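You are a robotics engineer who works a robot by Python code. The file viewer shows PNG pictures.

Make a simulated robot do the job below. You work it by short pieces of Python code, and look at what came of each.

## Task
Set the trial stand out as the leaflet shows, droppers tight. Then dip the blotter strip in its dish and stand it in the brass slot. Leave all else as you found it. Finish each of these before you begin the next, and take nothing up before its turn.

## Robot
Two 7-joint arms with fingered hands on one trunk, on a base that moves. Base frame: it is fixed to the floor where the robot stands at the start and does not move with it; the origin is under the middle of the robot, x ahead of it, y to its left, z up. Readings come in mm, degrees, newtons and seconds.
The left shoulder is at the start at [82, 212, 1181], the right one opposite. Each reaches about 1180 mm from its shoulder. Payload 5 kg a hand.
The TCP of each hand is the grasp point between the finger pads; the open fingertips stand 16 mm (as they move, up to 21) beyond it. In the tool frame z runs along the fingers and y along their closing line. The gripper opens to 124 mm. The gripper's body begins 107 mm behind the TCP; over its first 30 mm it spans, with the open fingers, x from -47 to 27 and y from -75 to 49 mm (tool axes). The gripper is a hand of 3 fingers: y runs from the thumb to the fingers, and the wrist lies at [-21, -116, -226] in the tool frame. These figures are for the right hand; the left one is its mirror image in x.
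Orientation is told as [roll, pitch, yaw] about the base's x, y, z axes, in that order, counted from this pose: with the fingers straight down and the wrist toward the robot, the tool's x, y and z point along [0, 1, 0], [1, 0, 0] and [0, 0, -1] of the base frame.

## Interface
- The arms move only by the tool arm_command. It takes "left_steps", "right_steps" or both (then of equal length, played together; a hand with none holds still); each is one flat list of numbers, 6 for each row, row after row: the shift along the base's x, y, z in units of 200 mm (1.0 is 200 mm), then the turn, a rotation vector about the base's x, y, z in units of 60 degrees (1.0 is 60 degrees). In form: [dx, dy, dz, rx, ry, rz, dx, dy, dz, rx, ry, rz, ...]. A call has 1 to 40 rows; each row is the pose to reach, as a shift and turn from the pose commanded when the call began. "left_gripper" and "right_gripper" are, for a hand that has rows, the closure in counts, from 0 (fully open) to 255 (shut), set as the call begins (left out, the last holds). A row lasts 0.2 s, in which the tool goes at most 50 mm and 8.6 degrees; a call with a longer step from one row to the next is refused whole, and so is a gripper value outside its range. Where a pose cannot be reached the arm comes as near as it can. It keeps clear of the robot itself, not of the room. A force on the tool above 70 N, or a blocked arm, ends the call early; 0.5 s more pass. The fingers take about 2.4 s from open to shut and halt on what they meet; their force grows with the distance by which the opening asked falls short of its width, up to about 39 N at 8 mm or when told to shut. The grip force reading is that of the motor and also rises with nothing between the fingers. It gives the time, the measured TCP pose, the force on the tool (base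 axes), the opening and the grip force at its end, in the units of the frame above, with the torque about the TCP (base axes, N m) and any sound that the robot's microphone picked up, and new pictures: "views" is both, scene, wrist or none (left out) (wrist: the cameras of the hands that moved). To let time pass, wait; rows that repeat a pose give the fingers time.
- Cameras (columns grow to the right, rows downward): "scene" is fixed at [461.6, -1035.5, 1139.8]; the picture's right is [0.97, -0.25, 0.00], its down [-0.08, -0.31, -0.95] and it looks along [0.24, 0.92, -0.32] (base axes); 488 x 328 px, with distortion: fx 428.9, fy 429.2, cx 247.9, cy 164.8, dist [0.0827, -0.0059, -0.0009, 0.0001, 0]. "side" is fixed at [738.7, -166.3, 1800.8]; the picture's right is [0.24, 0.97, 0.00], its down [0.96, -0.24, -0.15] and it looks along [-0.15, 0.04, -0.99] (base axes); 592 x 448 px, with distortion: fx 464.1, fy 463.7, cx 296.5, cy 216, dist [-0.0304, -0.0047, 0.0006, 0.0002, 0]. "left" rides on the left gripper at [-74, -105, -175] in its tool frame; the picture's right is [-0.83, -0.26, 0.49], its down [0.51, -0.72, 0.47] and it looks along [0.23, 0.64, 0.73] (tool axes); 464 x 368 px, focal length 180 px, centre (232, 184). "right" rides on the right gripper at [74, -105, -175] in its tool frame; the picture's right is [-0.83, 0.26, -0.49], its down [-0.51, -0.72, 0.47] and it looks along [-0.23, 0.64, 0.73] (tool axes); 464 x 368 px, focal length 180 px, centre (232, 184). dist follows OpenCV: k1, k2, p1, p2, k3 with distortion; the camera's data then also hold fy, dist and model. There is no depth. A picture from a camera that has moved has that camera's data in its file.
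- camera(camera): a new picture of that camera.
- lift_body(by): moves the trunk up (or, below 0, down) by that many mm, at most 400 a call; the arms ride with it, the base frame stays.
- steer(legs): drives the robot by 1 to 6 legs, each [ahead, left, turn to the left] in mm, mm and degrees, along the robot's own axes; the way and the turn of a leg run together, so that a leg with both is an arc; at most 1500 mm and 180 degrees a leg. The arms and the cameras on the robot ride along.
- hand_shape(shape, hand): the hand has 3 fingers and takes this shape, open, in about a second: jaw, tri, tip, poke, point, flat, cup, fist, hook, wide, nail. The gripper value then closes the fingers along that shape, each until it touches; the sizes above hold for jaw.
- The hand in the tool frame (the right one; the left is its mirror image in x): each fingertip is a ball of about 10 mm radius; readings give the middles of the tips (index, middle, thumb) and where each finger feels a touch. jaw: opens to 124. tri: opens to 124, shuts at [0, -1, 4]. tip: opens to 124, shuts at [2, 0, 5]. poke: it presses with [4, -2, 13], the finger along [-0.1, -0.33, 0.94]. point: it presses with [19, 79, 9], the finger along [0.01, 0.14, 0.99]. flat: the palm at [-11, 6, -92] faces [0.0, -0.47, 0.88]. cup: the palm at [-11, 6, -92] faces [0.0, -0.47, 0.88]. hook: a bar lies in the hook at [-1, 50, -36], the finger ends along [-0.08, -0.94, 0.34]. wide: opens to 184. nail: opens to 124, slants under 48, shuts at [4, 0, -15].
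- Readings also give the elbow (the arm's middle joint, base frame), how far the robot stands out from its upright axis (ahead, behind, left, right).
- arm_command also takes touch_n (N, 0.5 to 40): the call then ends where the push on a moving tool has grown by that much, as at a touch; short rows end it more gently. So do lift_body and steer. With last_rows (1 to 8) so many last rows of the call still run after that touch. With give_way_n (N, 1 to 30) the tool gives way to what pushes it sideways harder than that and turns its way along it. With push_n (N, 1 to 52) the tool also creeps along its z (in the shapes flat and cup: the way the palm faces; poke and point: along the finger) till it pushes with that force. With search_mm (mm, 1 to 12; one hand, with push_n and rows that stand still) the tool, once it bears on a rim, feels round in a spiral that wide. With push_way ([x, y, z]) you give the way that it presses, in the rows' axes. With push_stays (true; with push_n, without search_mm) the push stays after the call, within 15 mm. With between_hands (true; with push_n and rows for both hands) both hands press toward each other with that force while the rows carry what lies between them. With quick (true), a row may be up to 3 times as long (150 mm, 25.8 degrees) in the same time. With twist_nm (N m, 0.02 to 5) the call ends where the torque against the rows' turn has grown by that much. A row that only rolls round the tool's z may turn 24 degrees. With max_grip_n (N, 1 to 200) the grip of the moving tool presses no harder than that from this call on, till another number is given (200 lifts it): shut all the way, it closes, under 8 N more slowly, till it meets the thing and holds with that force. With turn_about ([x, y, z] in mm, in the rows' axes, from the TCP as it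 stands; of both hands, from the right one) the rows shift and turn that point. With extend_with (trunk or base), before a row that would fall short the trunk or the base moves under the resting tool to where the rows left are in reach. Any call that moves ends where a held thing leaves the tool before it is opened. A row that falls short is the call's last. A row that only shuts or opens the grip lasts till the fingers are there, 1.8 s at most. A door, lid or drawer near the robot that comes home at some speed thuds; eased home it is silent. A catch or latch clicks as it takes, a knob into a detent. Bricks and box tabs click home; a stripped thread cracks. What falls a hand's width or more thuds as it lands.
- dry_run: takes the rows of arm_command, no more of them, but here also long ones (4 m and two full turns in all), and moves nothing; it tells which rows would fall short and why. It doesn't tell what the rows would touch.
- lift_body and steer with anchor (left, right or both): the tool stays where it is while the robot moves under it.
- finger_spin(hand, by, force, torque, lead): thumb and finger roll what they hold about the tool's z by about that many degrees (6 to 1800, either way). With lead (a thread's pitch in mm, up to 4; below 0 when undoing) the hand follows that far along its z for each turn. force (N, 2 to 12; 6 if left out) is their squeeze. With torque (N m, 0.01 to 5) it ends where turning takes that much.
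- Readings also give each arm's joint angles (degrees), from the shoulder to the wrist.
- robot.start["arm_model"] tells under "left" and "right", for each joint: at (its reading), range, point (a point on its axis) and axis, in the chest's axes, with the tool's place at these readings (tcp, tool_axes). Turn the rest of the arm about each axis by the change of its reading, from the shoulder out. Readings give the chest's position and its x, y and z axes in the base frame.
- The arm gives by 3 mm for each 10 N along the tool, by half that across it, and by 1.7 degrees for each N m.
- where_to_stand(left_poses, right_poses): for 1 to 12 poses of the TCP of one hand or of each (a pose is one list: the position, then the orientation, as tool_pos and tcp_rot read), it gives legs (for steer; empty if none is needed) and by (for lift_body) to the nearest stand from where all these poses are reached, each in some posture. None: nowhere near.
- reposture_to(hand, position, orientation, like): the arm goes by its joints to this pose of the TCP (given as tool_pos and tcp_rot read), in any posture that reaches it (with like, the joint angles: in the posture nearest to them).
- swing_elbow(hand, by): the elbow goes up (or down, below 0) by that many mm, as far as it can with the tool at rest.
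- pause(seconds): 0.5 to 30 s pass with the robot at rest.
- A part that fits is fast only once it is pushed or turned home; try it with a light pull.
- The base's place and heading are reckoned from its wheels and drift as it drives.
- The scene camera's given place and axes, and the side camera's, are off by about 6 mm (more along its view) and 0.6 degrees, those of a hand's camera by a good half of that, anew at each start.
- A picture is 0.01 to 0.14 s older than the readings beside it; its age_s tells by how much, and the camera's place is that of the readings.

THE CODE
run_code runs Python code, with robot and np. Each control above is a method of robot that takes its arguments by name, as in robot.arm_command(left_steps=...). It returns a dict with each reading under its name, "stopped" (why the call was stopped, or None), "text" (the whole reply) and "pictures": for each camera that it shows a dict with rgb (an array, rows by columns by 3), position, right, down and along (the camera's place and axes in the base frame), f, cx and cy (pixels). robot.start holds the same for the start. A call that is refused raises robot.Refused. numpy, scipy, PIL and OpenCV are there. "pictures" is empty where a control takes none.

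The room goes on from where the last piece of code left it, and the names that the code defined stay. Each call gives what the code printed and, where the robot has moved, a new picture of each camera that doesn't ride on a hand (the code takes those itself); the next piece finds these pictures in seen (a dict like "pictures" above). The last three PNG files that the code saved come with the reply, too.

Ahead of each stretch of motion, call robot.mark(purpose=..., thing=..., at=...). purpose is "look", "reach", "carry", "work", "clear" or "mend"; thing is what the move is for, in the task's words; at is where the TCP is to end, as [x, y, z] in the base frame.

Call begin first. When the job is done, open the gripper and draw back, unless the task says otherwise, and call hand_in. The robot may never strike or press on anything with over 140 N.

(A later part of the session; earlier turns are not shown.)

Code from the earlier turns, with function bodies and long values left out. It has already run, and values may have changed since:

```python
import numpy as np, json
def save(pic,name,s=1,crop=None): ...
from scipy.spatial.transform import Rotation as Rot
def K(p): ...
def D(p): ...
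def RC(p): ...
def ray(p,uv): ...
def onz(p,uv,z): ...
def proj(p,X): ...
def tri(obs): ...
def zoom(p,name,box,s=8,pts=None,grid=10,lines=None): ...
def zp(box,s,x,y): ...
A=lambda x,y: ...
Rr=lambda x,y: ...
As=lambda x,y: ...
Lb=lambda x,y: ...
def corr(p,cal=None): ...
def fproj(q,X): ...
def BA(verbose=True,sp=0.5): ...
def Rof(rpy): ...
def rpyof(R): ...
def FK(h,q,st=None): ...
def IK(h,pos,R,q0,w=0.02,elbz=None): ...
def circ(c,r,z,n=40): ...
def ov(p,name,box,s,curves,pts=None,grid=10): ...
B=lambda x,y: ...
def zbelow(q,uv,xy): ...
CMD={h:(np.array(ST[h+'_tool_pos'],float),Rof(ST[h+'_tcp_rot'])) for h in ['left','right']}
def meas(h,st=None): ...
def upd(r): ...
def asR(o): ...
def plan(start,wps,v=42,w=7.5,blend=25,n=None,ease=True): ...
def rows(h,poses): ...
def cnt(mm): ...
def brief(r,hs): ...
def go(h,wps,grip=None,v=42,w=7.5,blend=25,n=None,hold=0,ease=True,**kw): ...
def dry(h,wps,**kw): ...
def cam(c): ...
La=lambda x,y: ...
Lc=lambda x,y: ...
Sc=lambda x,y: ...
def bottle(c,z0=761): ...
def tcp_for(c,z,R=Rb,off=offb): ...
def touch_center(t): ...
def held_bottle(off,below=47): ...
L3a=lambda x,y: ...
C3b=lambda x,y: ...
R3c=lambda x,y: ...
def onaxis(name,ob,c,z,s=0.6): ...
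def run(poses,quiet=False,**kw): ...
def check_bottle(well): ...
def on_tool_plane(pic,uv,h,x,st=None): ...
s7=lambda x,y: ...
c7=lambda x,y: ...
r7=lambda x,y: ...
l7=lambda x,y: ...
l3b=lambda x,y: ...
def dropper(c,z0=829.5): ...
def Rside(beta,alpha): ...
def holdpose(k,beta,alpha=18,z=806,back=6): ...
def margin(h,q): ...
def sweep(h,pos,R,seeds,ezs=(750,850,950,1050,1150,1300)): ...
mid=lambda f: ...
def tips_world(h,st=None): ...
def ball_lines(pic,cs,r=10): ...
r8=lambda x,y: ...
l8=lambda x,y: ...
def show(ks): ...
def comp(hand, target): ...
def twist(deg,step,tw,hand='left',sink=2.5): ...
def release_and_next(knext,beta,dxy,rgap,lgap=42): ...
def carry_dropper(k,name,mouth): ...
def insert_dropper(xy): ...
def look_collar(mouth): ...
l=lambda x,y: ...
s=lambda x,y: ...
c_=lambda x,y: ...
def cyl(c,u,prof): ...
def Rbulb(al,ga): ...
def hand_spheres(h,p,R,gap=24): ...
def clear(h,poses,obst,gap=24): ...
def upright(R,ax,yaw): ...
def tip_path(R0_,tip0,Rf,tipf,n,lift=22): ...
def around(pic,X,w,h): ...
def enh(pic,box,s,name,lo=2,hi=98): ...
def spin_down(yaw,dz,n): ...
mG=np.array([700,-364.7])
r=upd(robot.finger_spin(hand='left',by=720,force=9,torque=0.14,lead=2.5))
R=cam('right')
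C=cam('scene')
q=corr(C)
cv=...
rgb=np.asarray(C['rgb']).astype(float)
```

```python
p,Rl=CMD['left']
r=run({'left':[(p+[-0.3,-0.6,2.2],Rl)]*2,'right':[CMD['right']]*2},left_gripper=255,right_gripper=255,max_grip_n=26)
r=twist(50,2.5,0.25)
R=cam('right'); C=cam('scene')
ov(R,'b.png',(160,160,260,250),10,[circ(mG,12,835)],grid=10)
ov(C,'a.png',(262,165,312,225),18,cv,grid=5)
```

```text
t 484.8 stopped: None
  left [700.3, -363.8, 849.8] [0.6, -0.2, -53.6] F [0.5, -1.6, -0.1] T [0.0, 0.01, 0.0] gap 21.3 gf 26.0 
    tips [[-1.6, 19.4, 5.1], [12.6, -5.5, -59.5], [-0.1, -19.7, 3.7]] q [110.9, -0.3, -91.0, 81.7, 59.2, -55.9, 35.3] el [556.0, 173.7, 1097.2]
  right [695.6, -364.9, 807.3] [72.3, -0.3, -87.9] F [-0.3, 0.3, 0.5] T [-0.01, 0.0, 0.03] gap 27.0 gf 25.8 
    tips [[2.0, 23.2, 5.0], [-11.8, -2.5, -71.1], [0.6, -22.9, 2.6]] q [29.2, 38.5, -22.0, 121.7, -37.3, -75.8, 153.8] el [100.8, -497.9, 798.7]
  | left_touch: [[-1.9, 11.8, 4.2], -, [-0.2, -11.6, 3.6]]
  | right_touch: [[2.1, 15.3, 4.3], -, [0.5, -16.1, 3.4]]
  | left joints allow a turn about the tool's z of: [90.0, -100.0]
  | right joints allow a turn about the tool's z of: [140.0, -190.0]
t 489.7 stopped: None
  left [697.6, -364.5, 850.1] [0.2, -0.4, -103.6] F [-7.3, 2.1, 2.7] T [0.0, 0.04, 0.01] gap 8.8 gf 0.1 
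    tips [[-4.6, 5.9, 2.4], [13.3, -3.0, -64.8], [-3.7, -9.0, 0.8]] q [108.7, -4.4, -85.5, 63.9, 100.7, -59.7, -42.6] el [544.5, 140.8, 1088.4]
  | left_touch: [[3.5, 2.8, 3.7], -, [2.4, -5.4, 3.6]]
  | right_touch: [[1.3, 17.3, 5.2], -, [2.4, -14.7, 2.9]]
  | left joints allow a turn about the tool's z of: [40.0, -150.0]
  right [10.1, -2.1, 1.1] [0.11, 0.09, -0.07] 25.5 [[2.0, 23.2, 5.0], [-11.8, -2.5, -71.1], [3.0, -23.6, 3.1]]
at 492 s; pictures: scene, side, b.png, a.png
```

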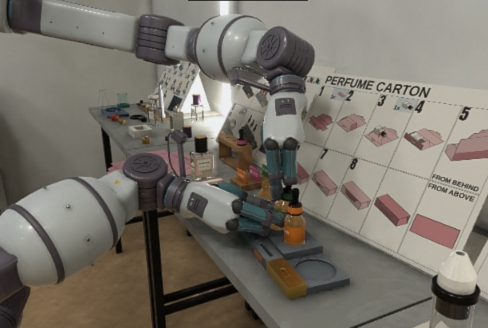

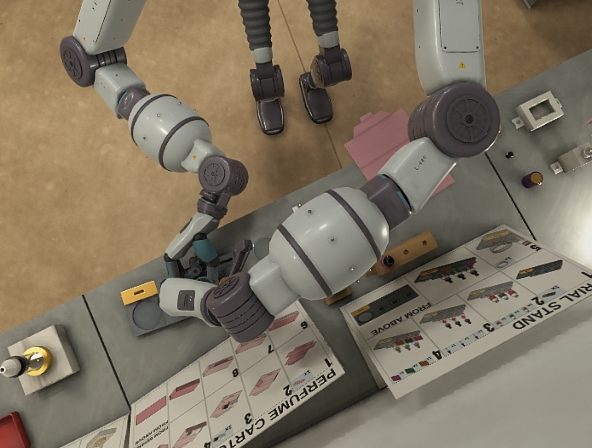

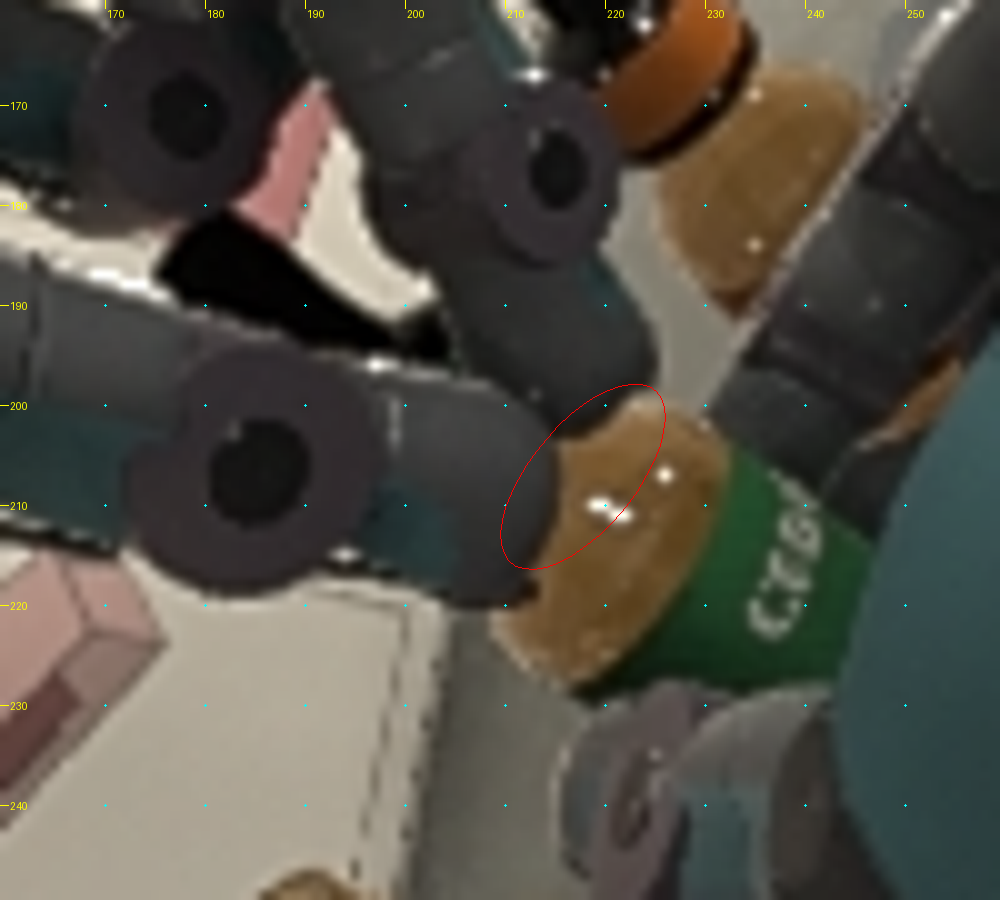

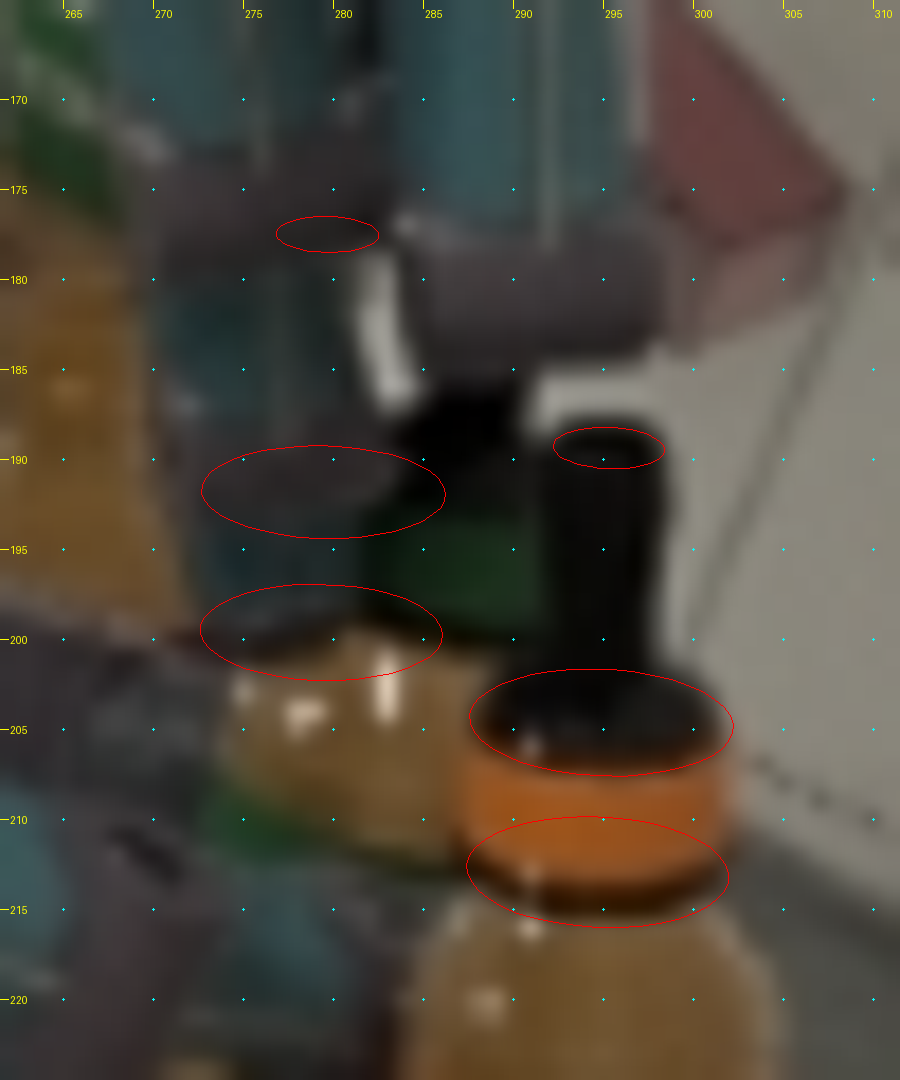

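```python
robot.mark(purpose='mend',thing='green bottle',at=[699,-364.5,851])
r=run({'left':[CMD['left']]*2},left_gripper=cnt(33))
print(r['right_wrist_force'],r['right_torque'],r['right_fingertips'])
R=cam('right'); C=cam('scene'); L=cam('left')
cvb=[circ(mG,12,835),circ(mG,12,849),circ(mG,17,815),circ(mG,17,783)]
ov(R,'b.png',(160,160,280,260),8,cvb,grid=10)
ov(C,'a.png',(255,165,315,240),14,cvb,grid=5)
ov(L,'c.png',(190,170,310,280),8,cvb,grid=10)
```

```text
t 494.9 stopped: None
  left [695.9, -364.2, 852.4] [0.2, -0.4, -103.6] F [0.0, 0.3, 0.6] T [0.01, 0.01, 0.01] gap 34.2 gf 0.1 
    tips [[-1.2, 26.1, 4.9], [13.4, -3.8, -56.3], [-0.5, -27.8, 3.4]] q [108.7, -4.1, -85.5, 64.3, 100.5, -59.8, -42.3] el [544.9, 142.3, 1088.3]
  | left_mean force: [-1.47, 1.12, 0.03]
  | left_touch: [-, [11.4, 1.9, -29.2], -]
  | right_mean force: [2.3, 2.09, 0.33]
  | right_touch: [[3.2, 16.2, 4.9], -, [0.3, -16.2, 2.9]]
  | left joints allow a turn about the tool's z of: [50.0, -150.0]
[-0.1, 2.0, 1.5] [0.08, 0.0, 0.02] [[3.9, 22.5, 5.5], [-11.8, -2.5, -71.1], [-0.1, -22.8, 4.2]]
at 498 s; pictures: scene, side, b.png, a.png, c.png
```

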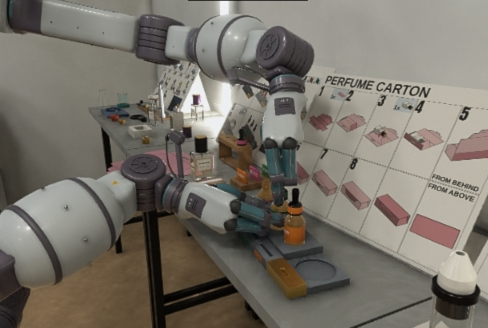

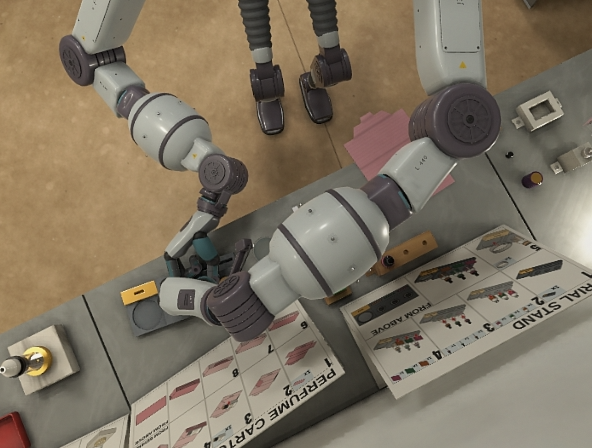

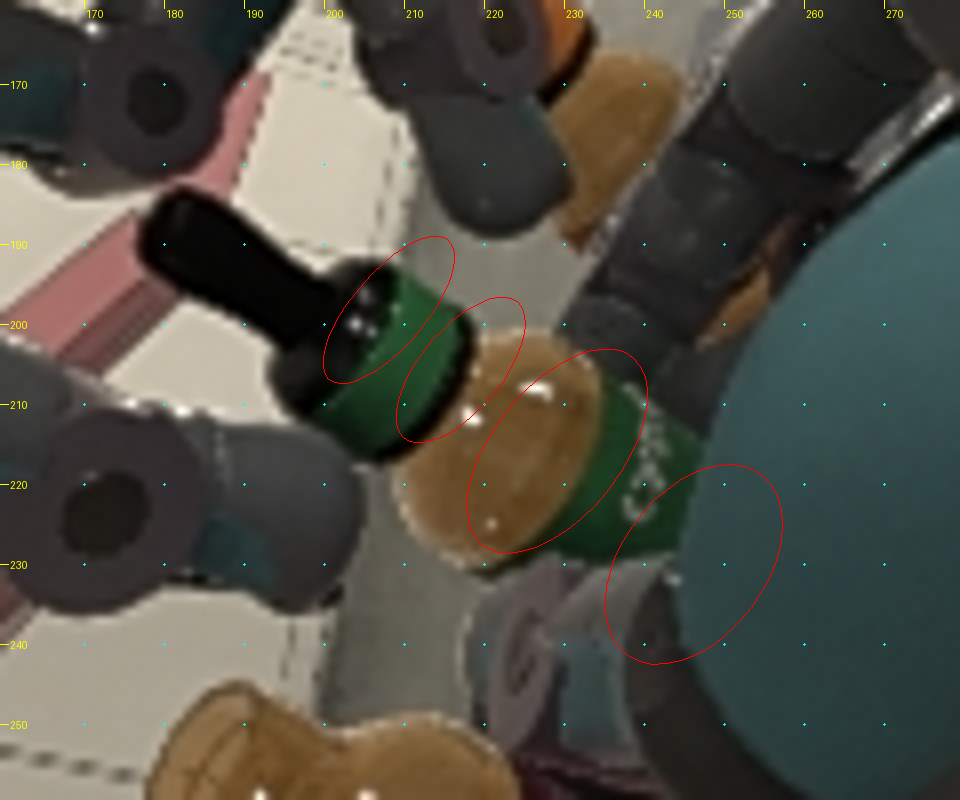

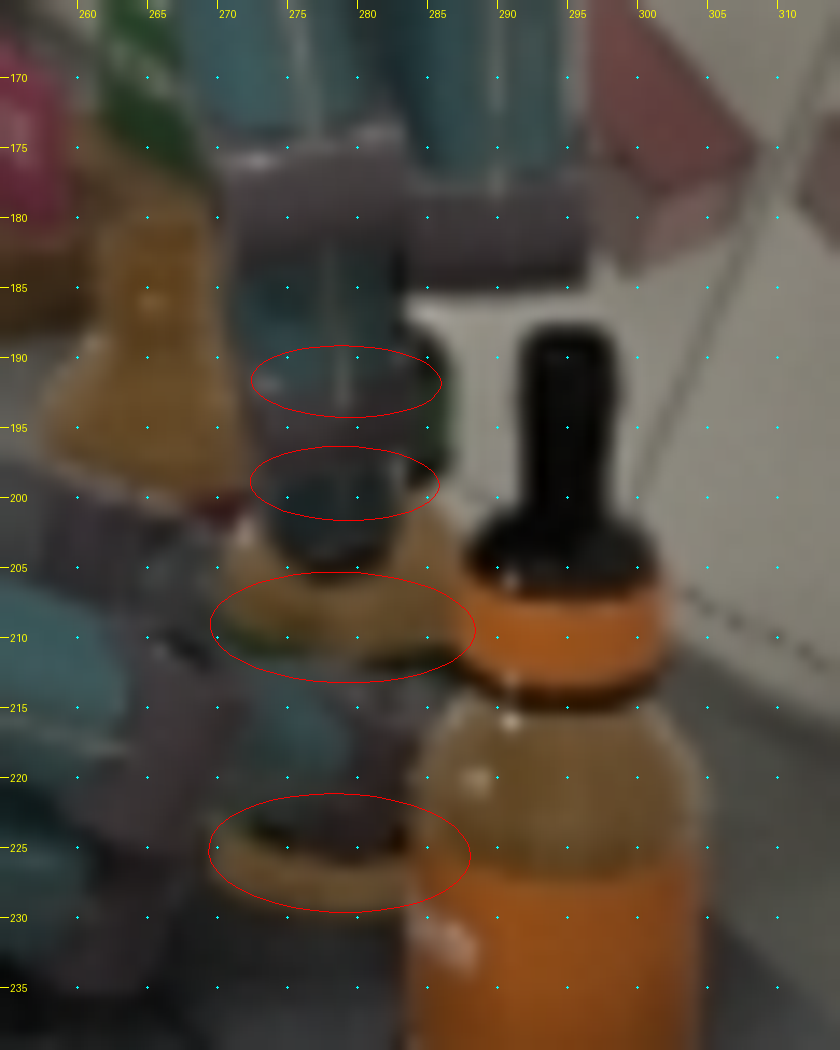

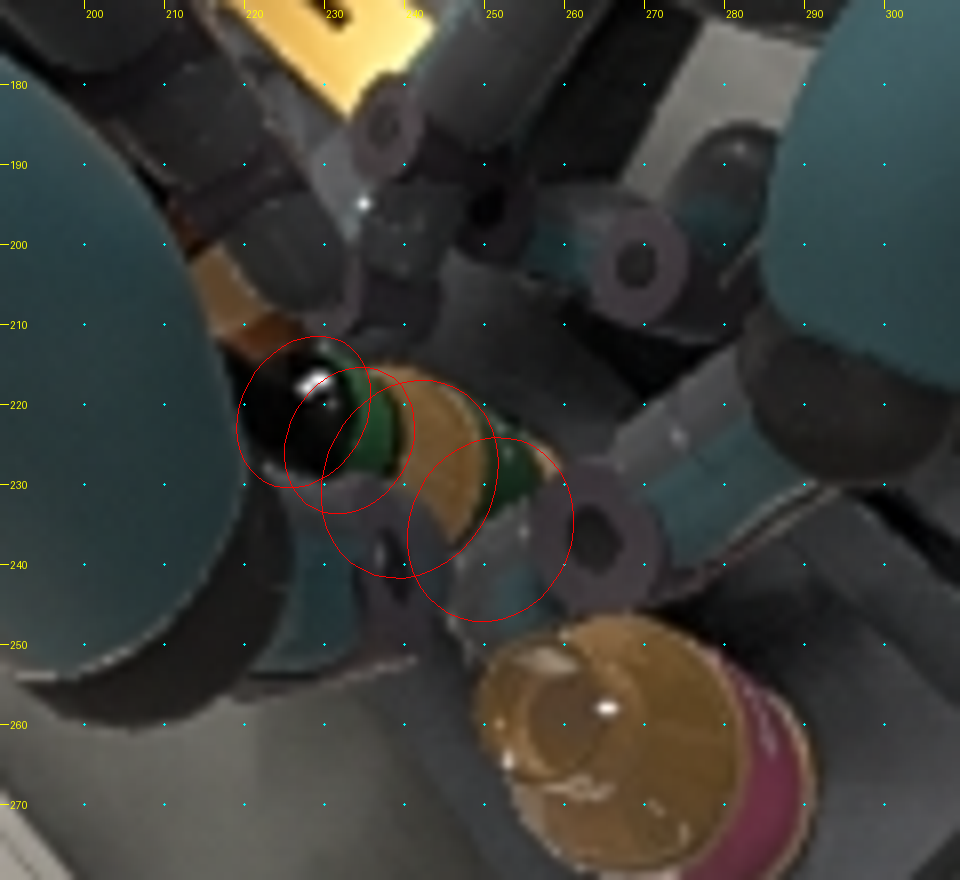

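```python
print(CMD['left'][0],meas('left')[0])
p,Rl=CMD['left']
robot.mark(purpose='mend',thing='green bottle',at=[700.4,-364.2,857])
pl=plan(CMD['left'],[(p+[2,0,8],Rof([0,0,-92])),([700.8,-364,859],Rof([0,0,-50])),([700.4,-364.2,859],Rof([0,0,12]))],w=8,blend=10)
print(len(pl)); print(robot.dry_run(left_steps=rows('left',pl))['text'].split('\n')[0])
r=run({'left':pl,'right':[CMD['right']]},left_gripper=cnt(38),right_gripper=cnt(36),touch_n=8)
R=cam('right'); C=cam('scene'); L=cam('left')
ov(R,'b.png',(160,160,280,260),8,cvb,grid=10)
ov(C,'a.png',(255,165,315,240),14,cvb,grid=5)
ov(L,'c.png',(190,170,310,280),8,cvb,grid=10)
```

```text
[ 701.34950835 -364.47794717  849.85277778] [ 695.9 -364.2  852.4]
17
every row is in reach
t 503.2 stopped: None
  left [699.7, -364.2, 859.5] [-0.4, -0.1, 12.0] F [0.1, 0.0, -0.3] T [0.02, 0.0, 0.01] gap 38.3 gf 0.1 
    tips [[-1.5, 29.4, 5.2], [13.4, -3.8, -56.3], [0.2, -30.0, 3.3]] q [110.0, -12.4, -90.6, 75.7, 42.5, -95.1, 99.1] el [534.6, 74.1, 1096.5]
  right [696.2, -365.6, 806.8] [72.4, 0.0, -87.9] F [-0.3, 0.4, 0.2] T [-0.02, -0.01, 0.0] gap 35.4 gf 0.0 
    tips [[1.4, 26.9, 5.1], [-12.2, -4.1, -68.3], [1.4, -30.4, 4.4]] q [29.1, 38.5, -22.1, 121.5, -37.4, -75.7, 154.0] el [102.3, -499.9, 803.2]
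  | right_touch: [-, -, [2.0, -47.2, -7.3]]
  | left joints allow a turn about the tool's z of: [160.0, -30.0]
  | right joints allow a turn about the tool's z of: [140.0, -190.0]
at 506 s; pictures: scene, side, b.png, a.png, c.png
```

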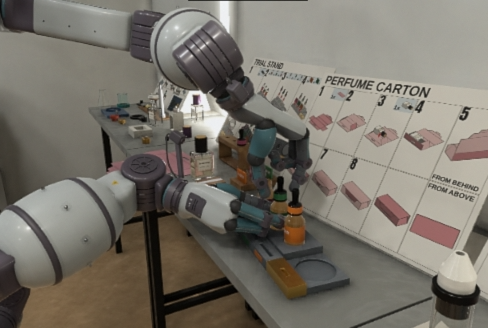

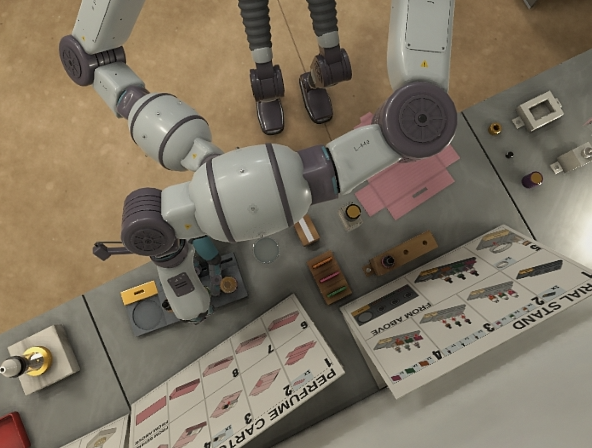

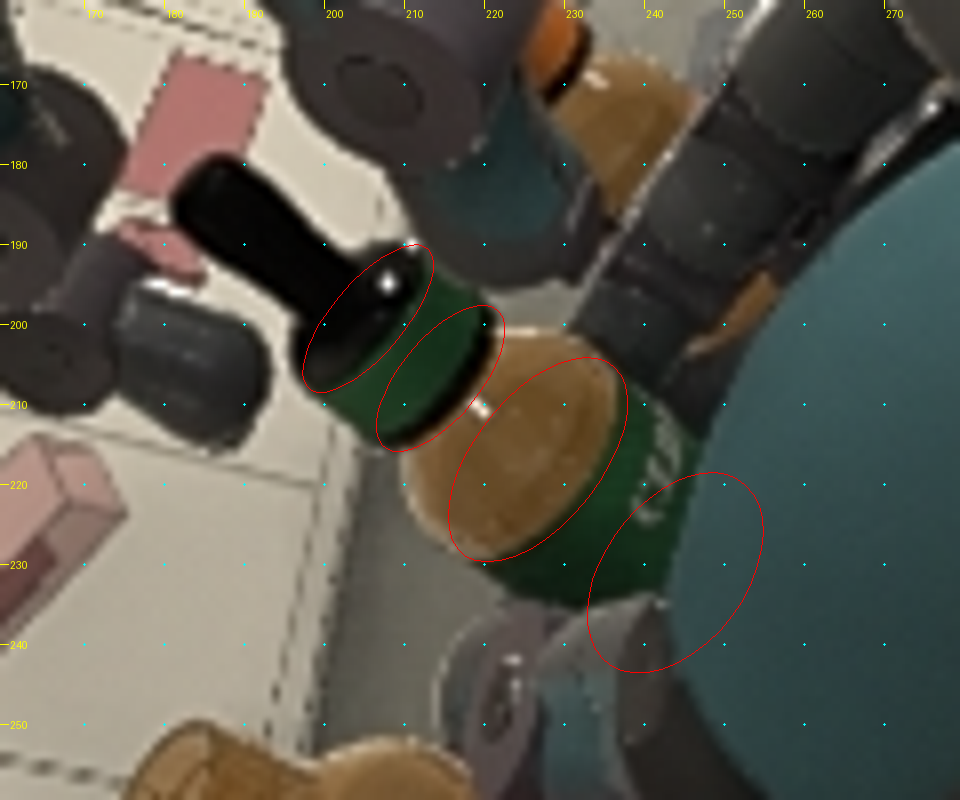

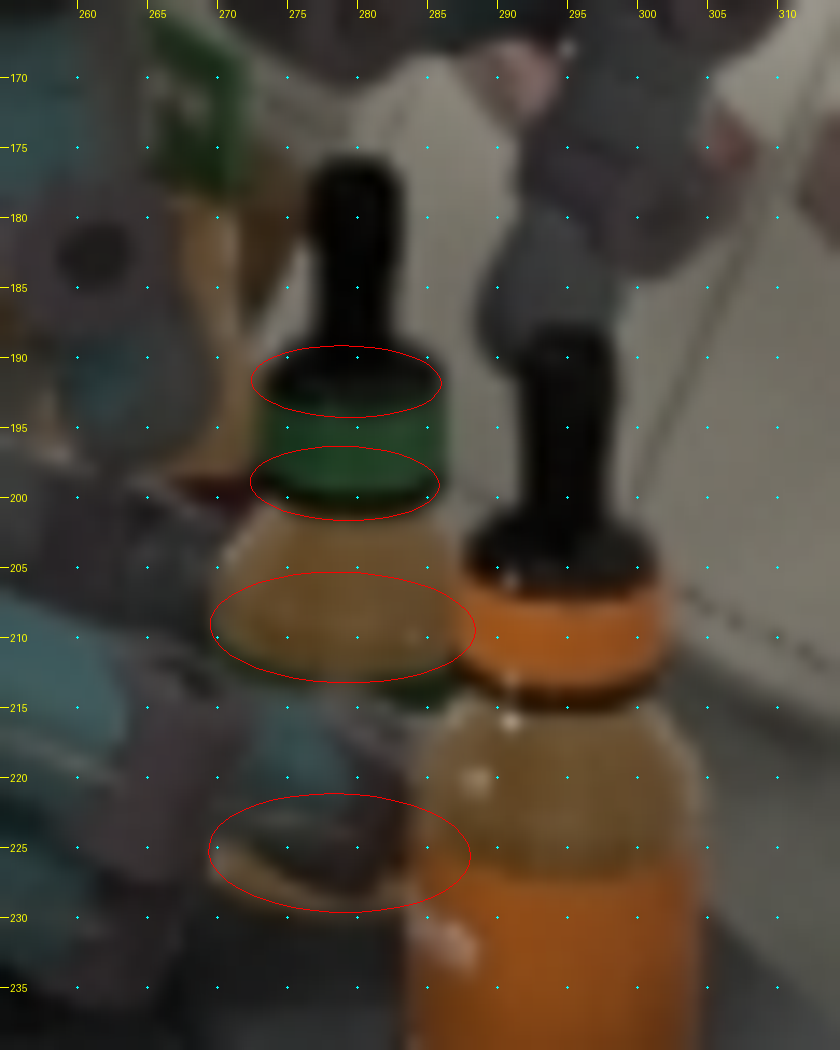

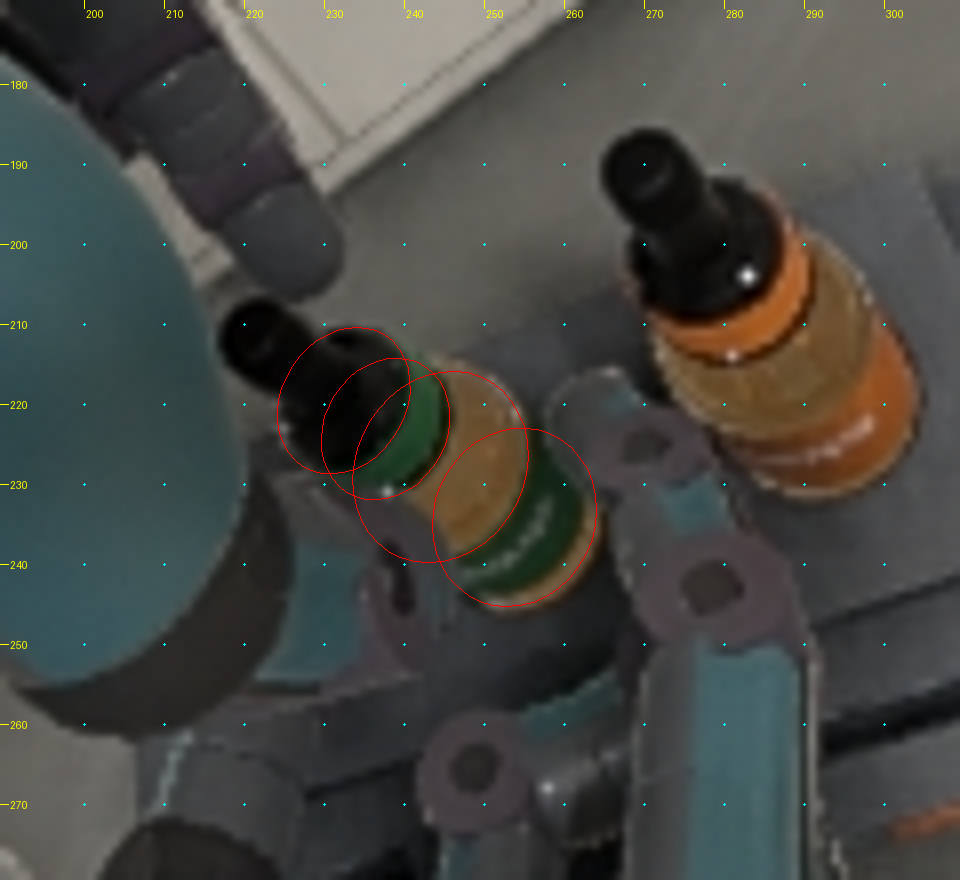

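```python
robot.mark(purpose='work',thing='green dropper',at=[700.8,-364.3,851.3])
R12=Rof([0,0,12])
pl=plan(CMD['left'],[(comp('left',[700.8,-364.4,851.3]),R12)],n=2)
r=run({'left':pl},quiet=True)
r=run({'right':[CMD['right']]*2,'left':[CMD['left']]*2},right_gripper=255,left_gripper=255,max_grip_n=25)
```

```text
t 509.9 stopped: None
  right [696.1, -365.4, 807.2] [72.4, -0.1, -87.9] F [-0.3, 0.9, 0.9] T [0.01, -0.02, 0.05] gap 24.2 gf 25.2 
    tips [[2.0, 20.7, 4.8], [-12.0, -2.3, -70.1], [0.5, -24.2, 3.4]] q [29.1, 38.5, -22.1, 121.5, -37.4, -75.7, 153.9] el [102.3, -499.9, 803.2]
  left [701.4, -365.6, 850.1] [-0.4, -0.3, 11.8] F [0.7, 1.0, 0.8] T [0.03, -0.05, -0.01] gap 17.6 gf 11.3 
    tips [[-3.2, 16.6, 5.3], [13.0, -4.5, -66.8], [-0.1, -18.9, 3.5]] q [109.4, -12.6, -91.0, 75.2, 41.9, -94.6, 99.0] el [531.3, 76.6, 1094.4]
  | left_mean force: [0.31, 0.3, 0.0]
  | left_touch: [[0.4, 10.8, 5.2], -, [0.4, -12.3, 3.5]]
  | right_mean force: [-0.48, -0.35, 0.31]
  | right_touch: [[1.2, 14.9, 5.0], -, [-0.3, -17.2, 2.9]]
  | left joints allow a turn about the tool's z of: [160.0, -30.0]
  | right joints allow a turn about the tool's z of: [140.0, -190.0]
at 510 s; pictures: scene, side
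```

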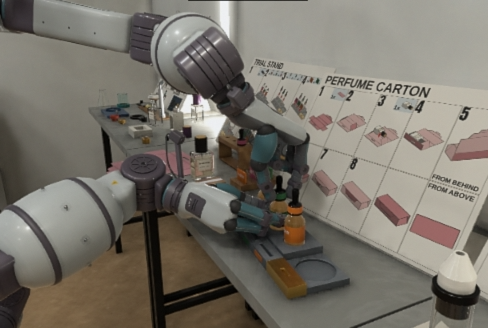

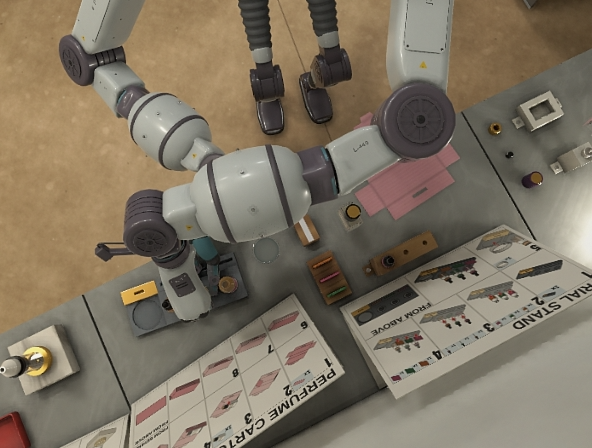

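```python
r=upd(robot.pause(seconds=0.5)); brief(r,['left','right'])
R=cam('right'); C=cam('scene'); L=cam('left')
mG=np.array([700.9,-365.2]); cvb=[circ(mG,12,835),circ(mG,12,849),circ(mG,17,815),circ(mG,17,783)]
ov(R,'b.png',(160,160,280,260),8,cvb,grid=10)
ov(C,'a.png',(255,165,315,240),14,cvb,grid=5)
ov(L,'c.png',(200,180,280,260),12,cvb,grid=10)
```

```text
t 515.2 stopped: None
  left [701.5, -365.5, 850.0] [-0.4, -0.3, 11.7] F [0.9, -0.6, -0.3] T [-0.01, -0.03, -0.02] gap 19.2 gf 11.1 
    tips [[-1.8, 17.6, 4.6], [12.4, -3.7, -70.4], [-0.1, -18.9, 3.5]] q [109.4, -12.5, -91.0, 75.3, 42.0, -94.6, 98.9] el [532.1, 73.2, 1093.7]
  right [696.0, -365.5, 806.9] [72.4, -0.1, -87.9] F [-1.7, 1.8, 0.0] T [-0.08, -0.01, 0.04] gap 24.3 gf 25.2 
    tips [[2.9, 21.3, 5.8], [-12.0, -2.1, -70.3], [0.5, -24.2, 3.4]] q [29.1, 38.5, -22.1, 121.5, -37.4, -75.7, 154.0] el [102.3, -499.9, 803.2]
  | left_mean force: [0.62, -1.06, -0.17]
  | left_touch: [[-0.4, 11.7, 5.1], -, [0.3, -11.8, 2.6]]
  | right_mean force: [-0.85, 0.24, 0.79]
  | right_touch: [[0.8, 14.9, 5.3], -, [-0.3, -17.4, 3.1]]
at 518 s; pictures: scene, side, b.png, a.png, c.png
```

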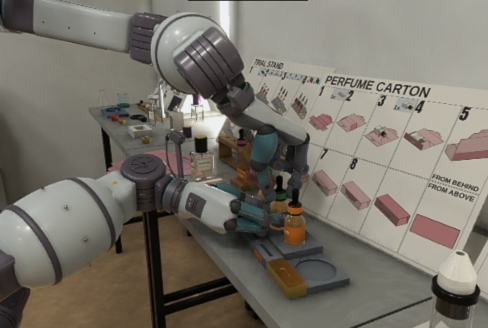

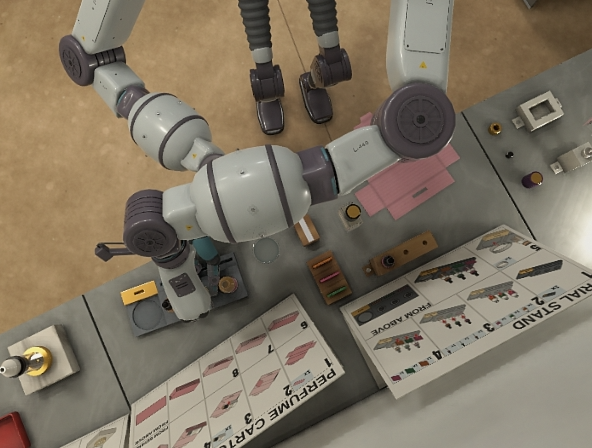

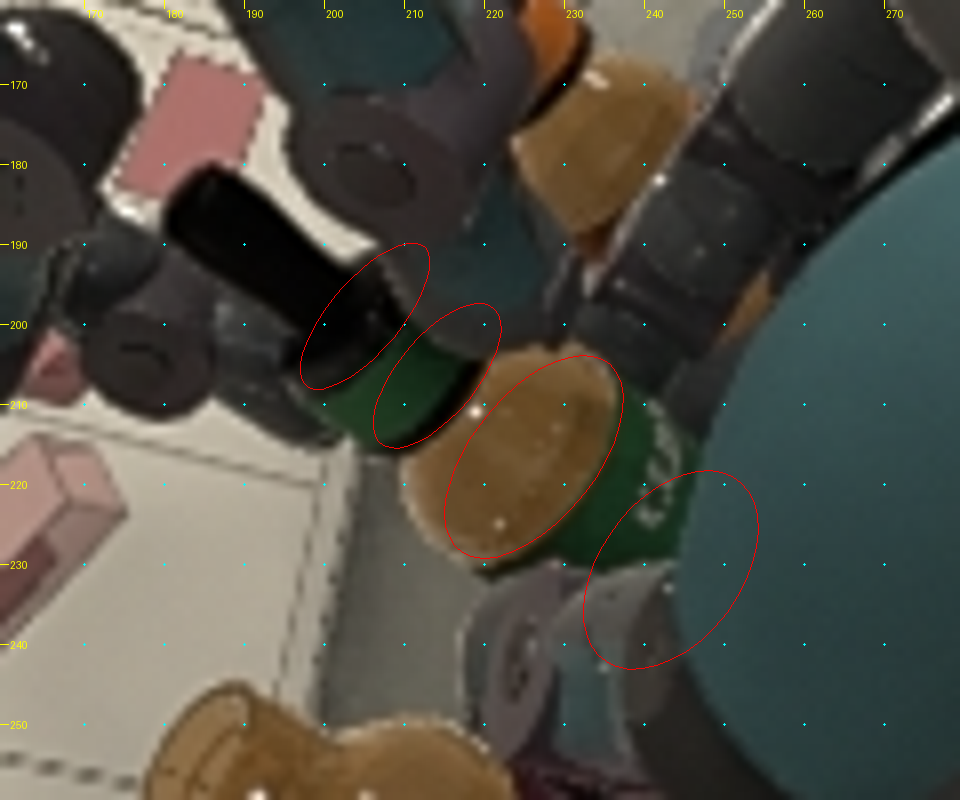

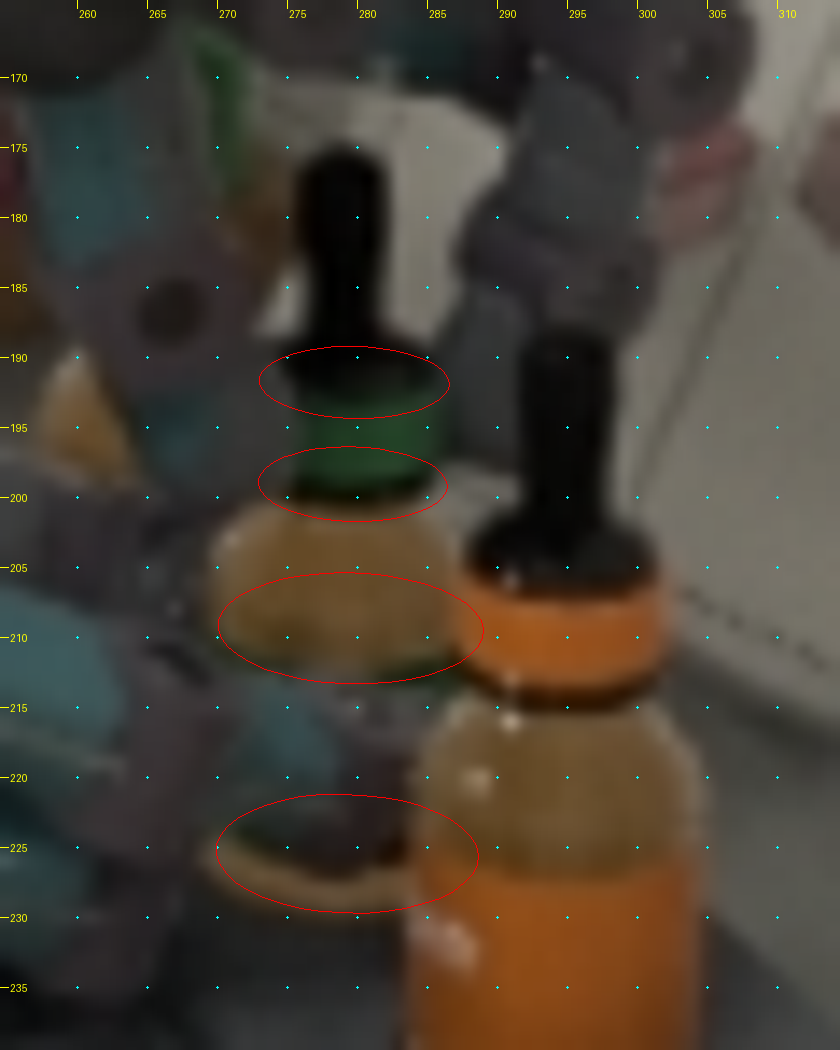

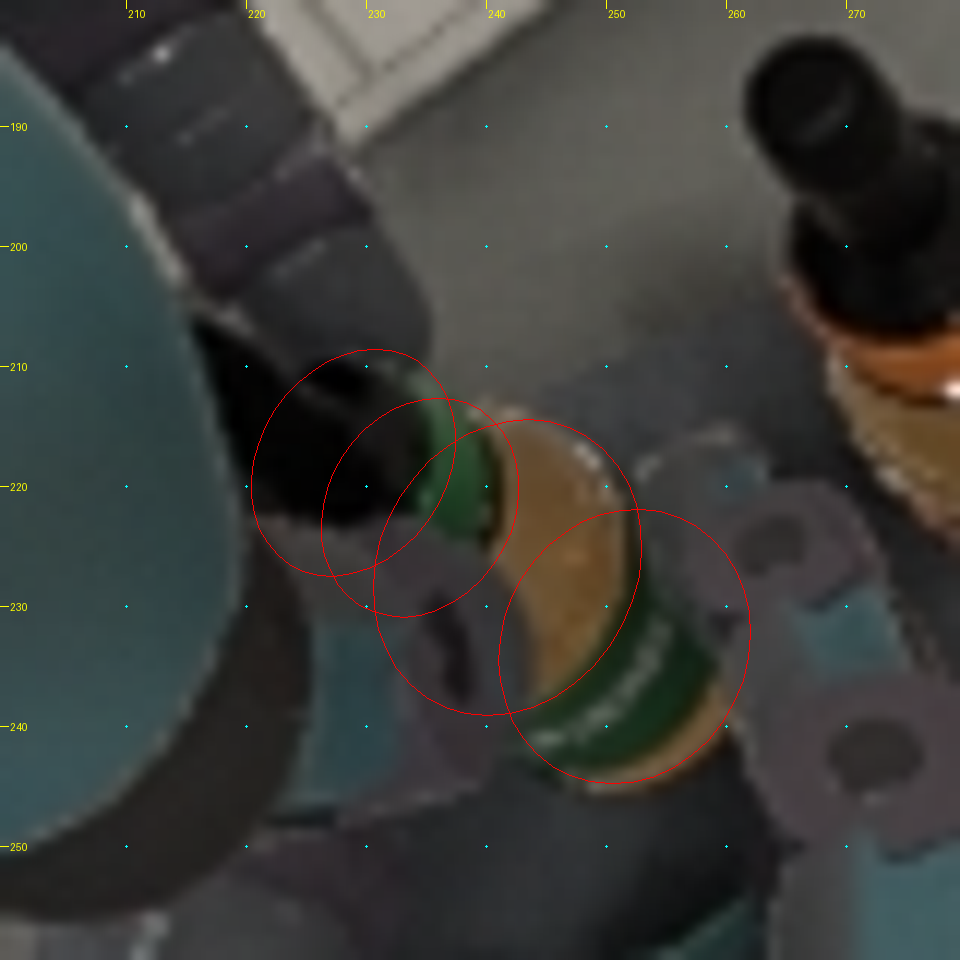

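```python
p,Rl=CMD['left']
r=run({'left':[(p+[-0.6,1.0,0.4],Rl),(p+[-0.9,2.1,0.9],Rl)]},left_gripper=cnt(29),quiet=True); print(r['left_tool_pos'],r['left_finger_gap'])
r=run({'left':[CMD['left']]*2},left_gripper=255,max_grip_n=25)
```

```text
[700.2, -364.5, 850.8] 22.1
t 525.1 stopped: None
  left [700.4, -364.2, 850.6] [-0.3, -0.2, 11.9] F [0.6, 1.6, -0.4] T [0.02, -0.07, 0.07] gap 19.7 gf 25.3 
    tips [[-4.5, 17.0, 4.4], [13.5, -3.7, -65.5], [-0.3, -20.0, 2.8]] q [109.4, -12.3, -91.0, 75.6, 41.9, -94.8, 99.1] el [531.3, 72.4, 1094.6]
  | left_mean force: [0.67, 0.51, 0.21]
  | left_touch: [[-3.4, 11.0, 4.8], -, [-0.9, -12.2, 2.0]]
  | right_mean force: [-0.4, -0.87, 0.19]
  | right_touch: [[1.5, 15.1, 5.1], -, [0.4, -16.9, 3.0]]
  | left joints allow a turn about the tool's z of: [160.0, -30.0]
at 526 s; pictures: scene, side
```

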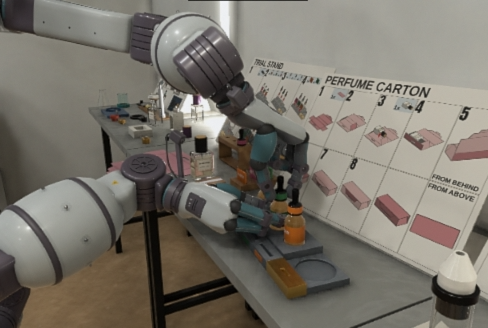

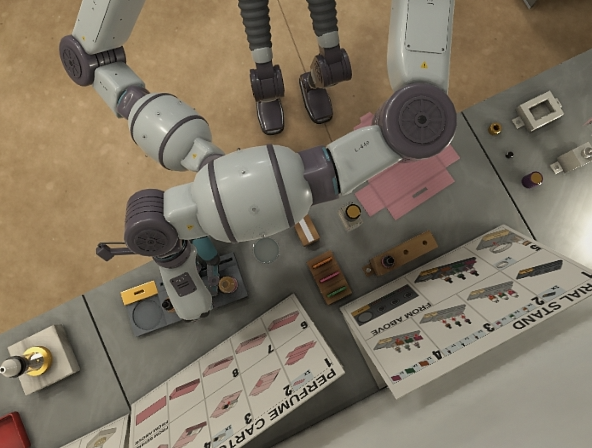

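```python
def twist(deg,step,tw,hand='left',sink=2.5,cen=(-1.1,0.2)):
    p,R=CMD[hand]; n=int(np.ceil(abs(deg)/step)); c=p+R@np.array([cen[0],cen[1],0]); ps=[]
    for i in range(1,n+1):
        a=deg*i/n; Q=Rot.from_euler('z',-a,degrees=True).as_matrix(); ps.append((c+Q@(p-c)-[0,0,sink*a/360],Q@R))
    r=run({hand:ps},twist_nm=tw); print('  right',r['right_wrist_force'],r['right_torque'],r['right_finger_force'],r['right_fingertips']); return r
r=twist(28,2.0,0.2,cen=(-2,-0.5))
R=cam('right'); C=cam('scene'); L=cam('left')
ov(R,'b.png',(160,160,280,260),8,cvb,grid=10)
ov(C,'a.png',(255,165,315,240),14,cvb,grid=5)
```

```text
t 534.3 stopped: stopped in row 14 (left hand): the torque grew by the amount asked; the commanded pose is now the measured one
  left [699.6, -364.3, 851.9] [-0.2, -0.3, -12.7] F [-1.7, -6.8, -0.6] T [-0.09, -0.01, -0.02] gap 17.4 gf 25.3 
    tips [[-4.3, 11.2, 2.9], [13.0, -2.6, -71.3], [4.5, -17.4, 2.0]] q [110.6, -6.4, -92.1, 82.0, 43.2, -79.5, 80.3] el [546.2, 125.8, 1101.6]
  | left_touch: [[1.5, 8.3, 4.2], -, [7.5, -9.6, 1.6]]
  | right_touch: [[0.7, 12.8, 5.3], -, [-2.0, -18.9, 3.2]]
  | left joints allow a turn about the tool's z of: [130.0, -60.0]
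  | stopped in row 14 (left hand): the torque grew by the amount asked; the commanded pose is now the measured one
  right [6.3, 5.2, 5.8] [-0.08, 0.08, 0.07] 25.0 [[2.0, 19.0, 4.9], [-12.0, -2.1, -70.3], [-4.2, -26.3, 3.3]]
at 537 s; pictures: scene, side, b.png, a.png
```

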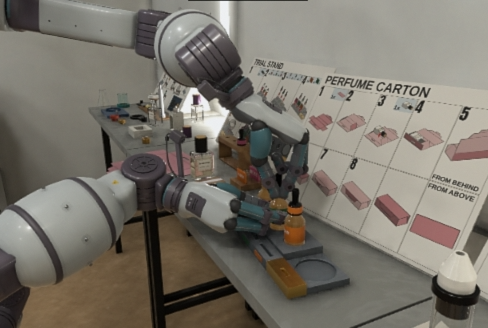

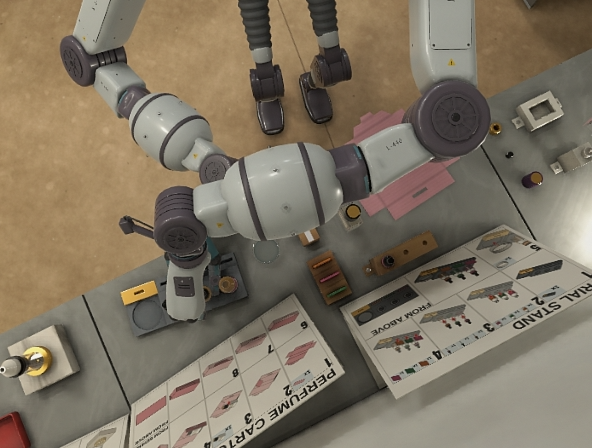

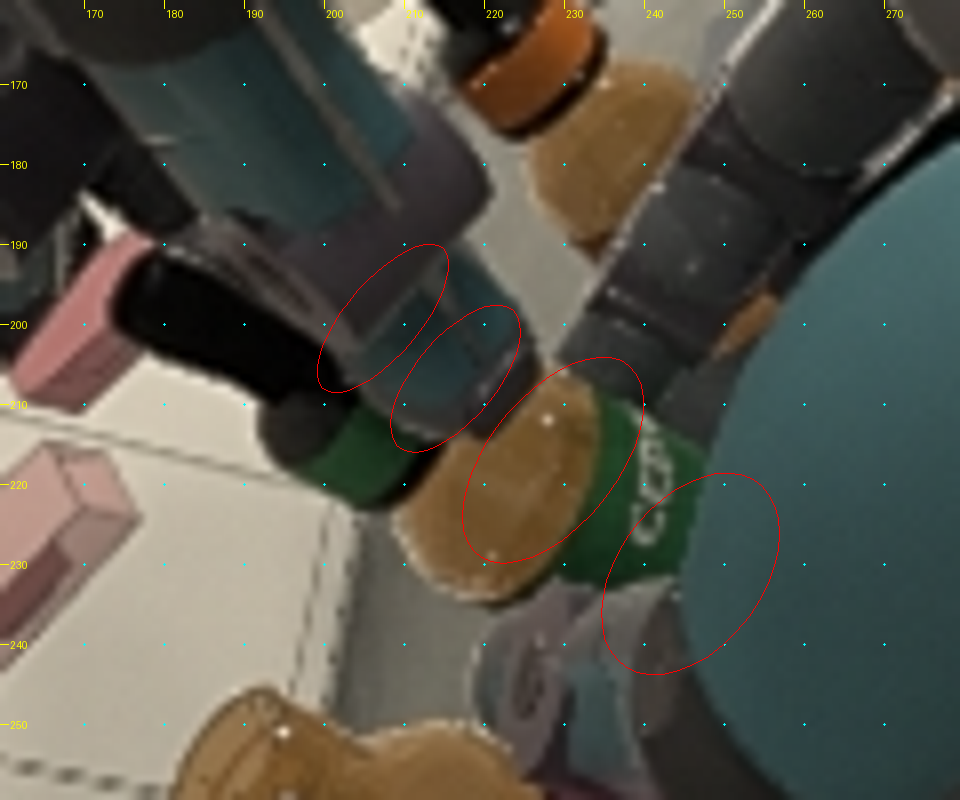

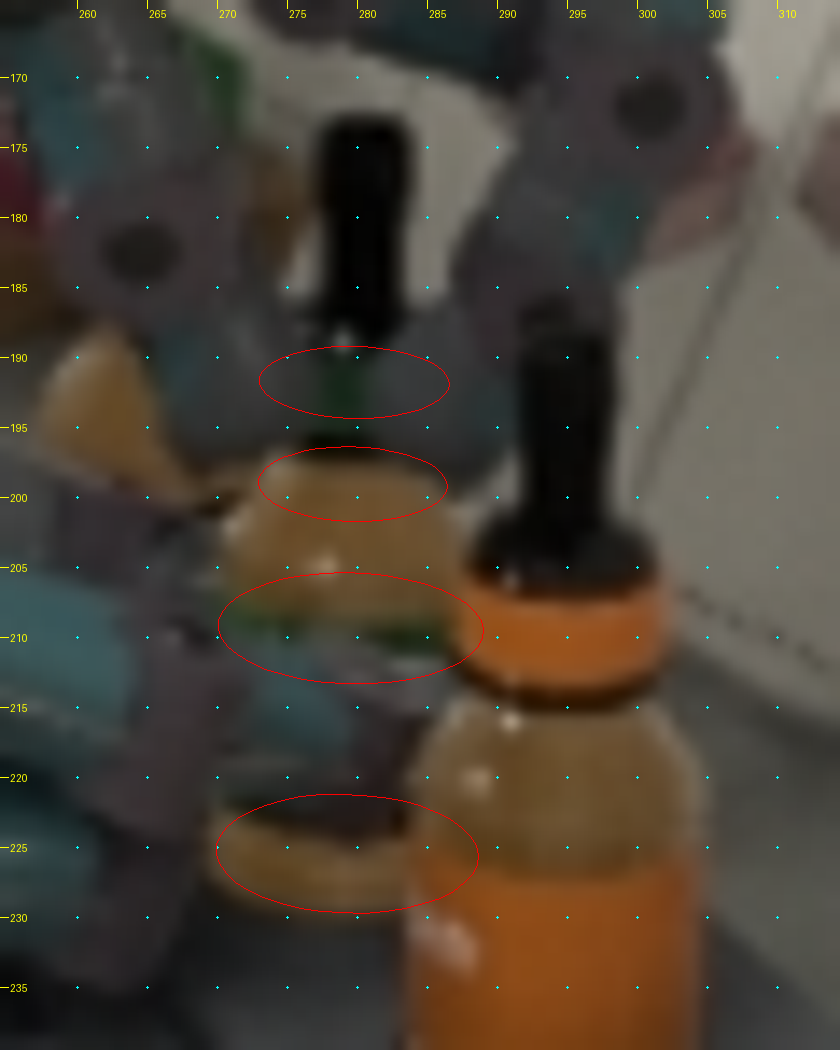

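```python
CMD['left']=meas('left'); p,Rl=CMD['left']
robot.mark(purpose='clear',thing='green dropper',at=(p+[0,0,60]).tolist())
r=run({'left':[(p+[0,0,1],Rl),(p+[0.5,0,5],Rl)]},left_gripper=cnt(40),quiet=True)
r=run({'left':[(p+[0.5,0,18],Rl),(p+[0.5,0,40],Rl),(p+[0.5,0,55],Rl)],'right':[CMD['right']]},right_gripper=cnt(36))
R=cam('right'); C=cam('scene'); L=cam('left')
ov(R,'b.png',(160,140,280,260),8,cvb,grid=10)
cv=[]
for c in [(700.6,-365.2),(706.8,-424.8)]:
    cv+= [circ(c,12,835),circ(c,12,849),circ(c,5,877)]
ov(C,'a.png',(255,165,315,240),14,cv,grid=5)
rgb=np.asarray(C['rgb']).astype(float)
for u,rng in [(279,range(172,205)),(295,range(184,219))]:
    print(u,[(v,int(rgb[v,u-1:u+2].mean())) for v in rng])
```

```text
t 541.3 stopped: None
  left [703.3, -362.8, 908.1] [0.0, -0.4, -12.7] F [0.0, -0.8, 0.4] T [0.05, -0.01, 0.0] gap 38.8 gf 0.1 
    tips [[-0.4, 30.4, 5.2], [12.7, -4.3, -55.7], [-0.1, -31.0, 4.2]] q [114.0, -6.1, -88.8, 83.1, 46.4, -82.7, 78.4] el [547.8, 125.7, 1129.5]
  right [695.6, -368.2, 804.5] [72.2, -0.2, -88.4] F [-0.4, 0.0, -0.2] T [0.03, 0.01, 0.0] gap 36.3 gf 0.1 
    tips [[0.4, 28.5, 5.5], [-12.3, -3.0, -66.3], [4.5, -29.8, 3.0]] q [29.1, 38.3, -22.0, 121.3, -37.5, -76.0, 153.9] el [101.9, -495.5, 799.7]
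  | left joints allow a turn about the tool's z of: [140.0, -60.0]
  | right joints allow a turn about the tool's z of: [140.0, -190.0]
279 [(172, 93), (173, 92), (174, 90), (175, 90), (176, 43), (177, 16), (178, 15), (179, 10), (180, 9), (181, 9), (182, 8), (183, 7), (184, 7), (185, 7), (186, 9), (187, 7), (188, 7), (189, 6), (190, 8), (191, 13), (192, 22), (193, 32), (194, 45), (195, 56), (196, 55), (197, 54), (198, 54), (199, 54), (200, 25), (201, 27), (202, 67), (203, 78), (204, 76)]
295 [(184, 116), (185, 115), (186, 118), (187, 110), (188, 45), (189, 14), (190, 18), (191, 13), (192, 12), (193, 11), (194, 11), (195, 9), (196, 8), (197, 9), (198, 7), (199, 7), (200, 7), (201, 6), (202, 6), (203, 8), (204, 12), (205, 21), (206, 26), (207, 37), (208, 83), (209, 90), (210, 87), (211, 86), (212, 87), (213, 80), (214, 38), (215, 26), (216, 76), (217, 81), (218, 80)]
at 544 s; pictures: scene, side, b.png, a.png
```

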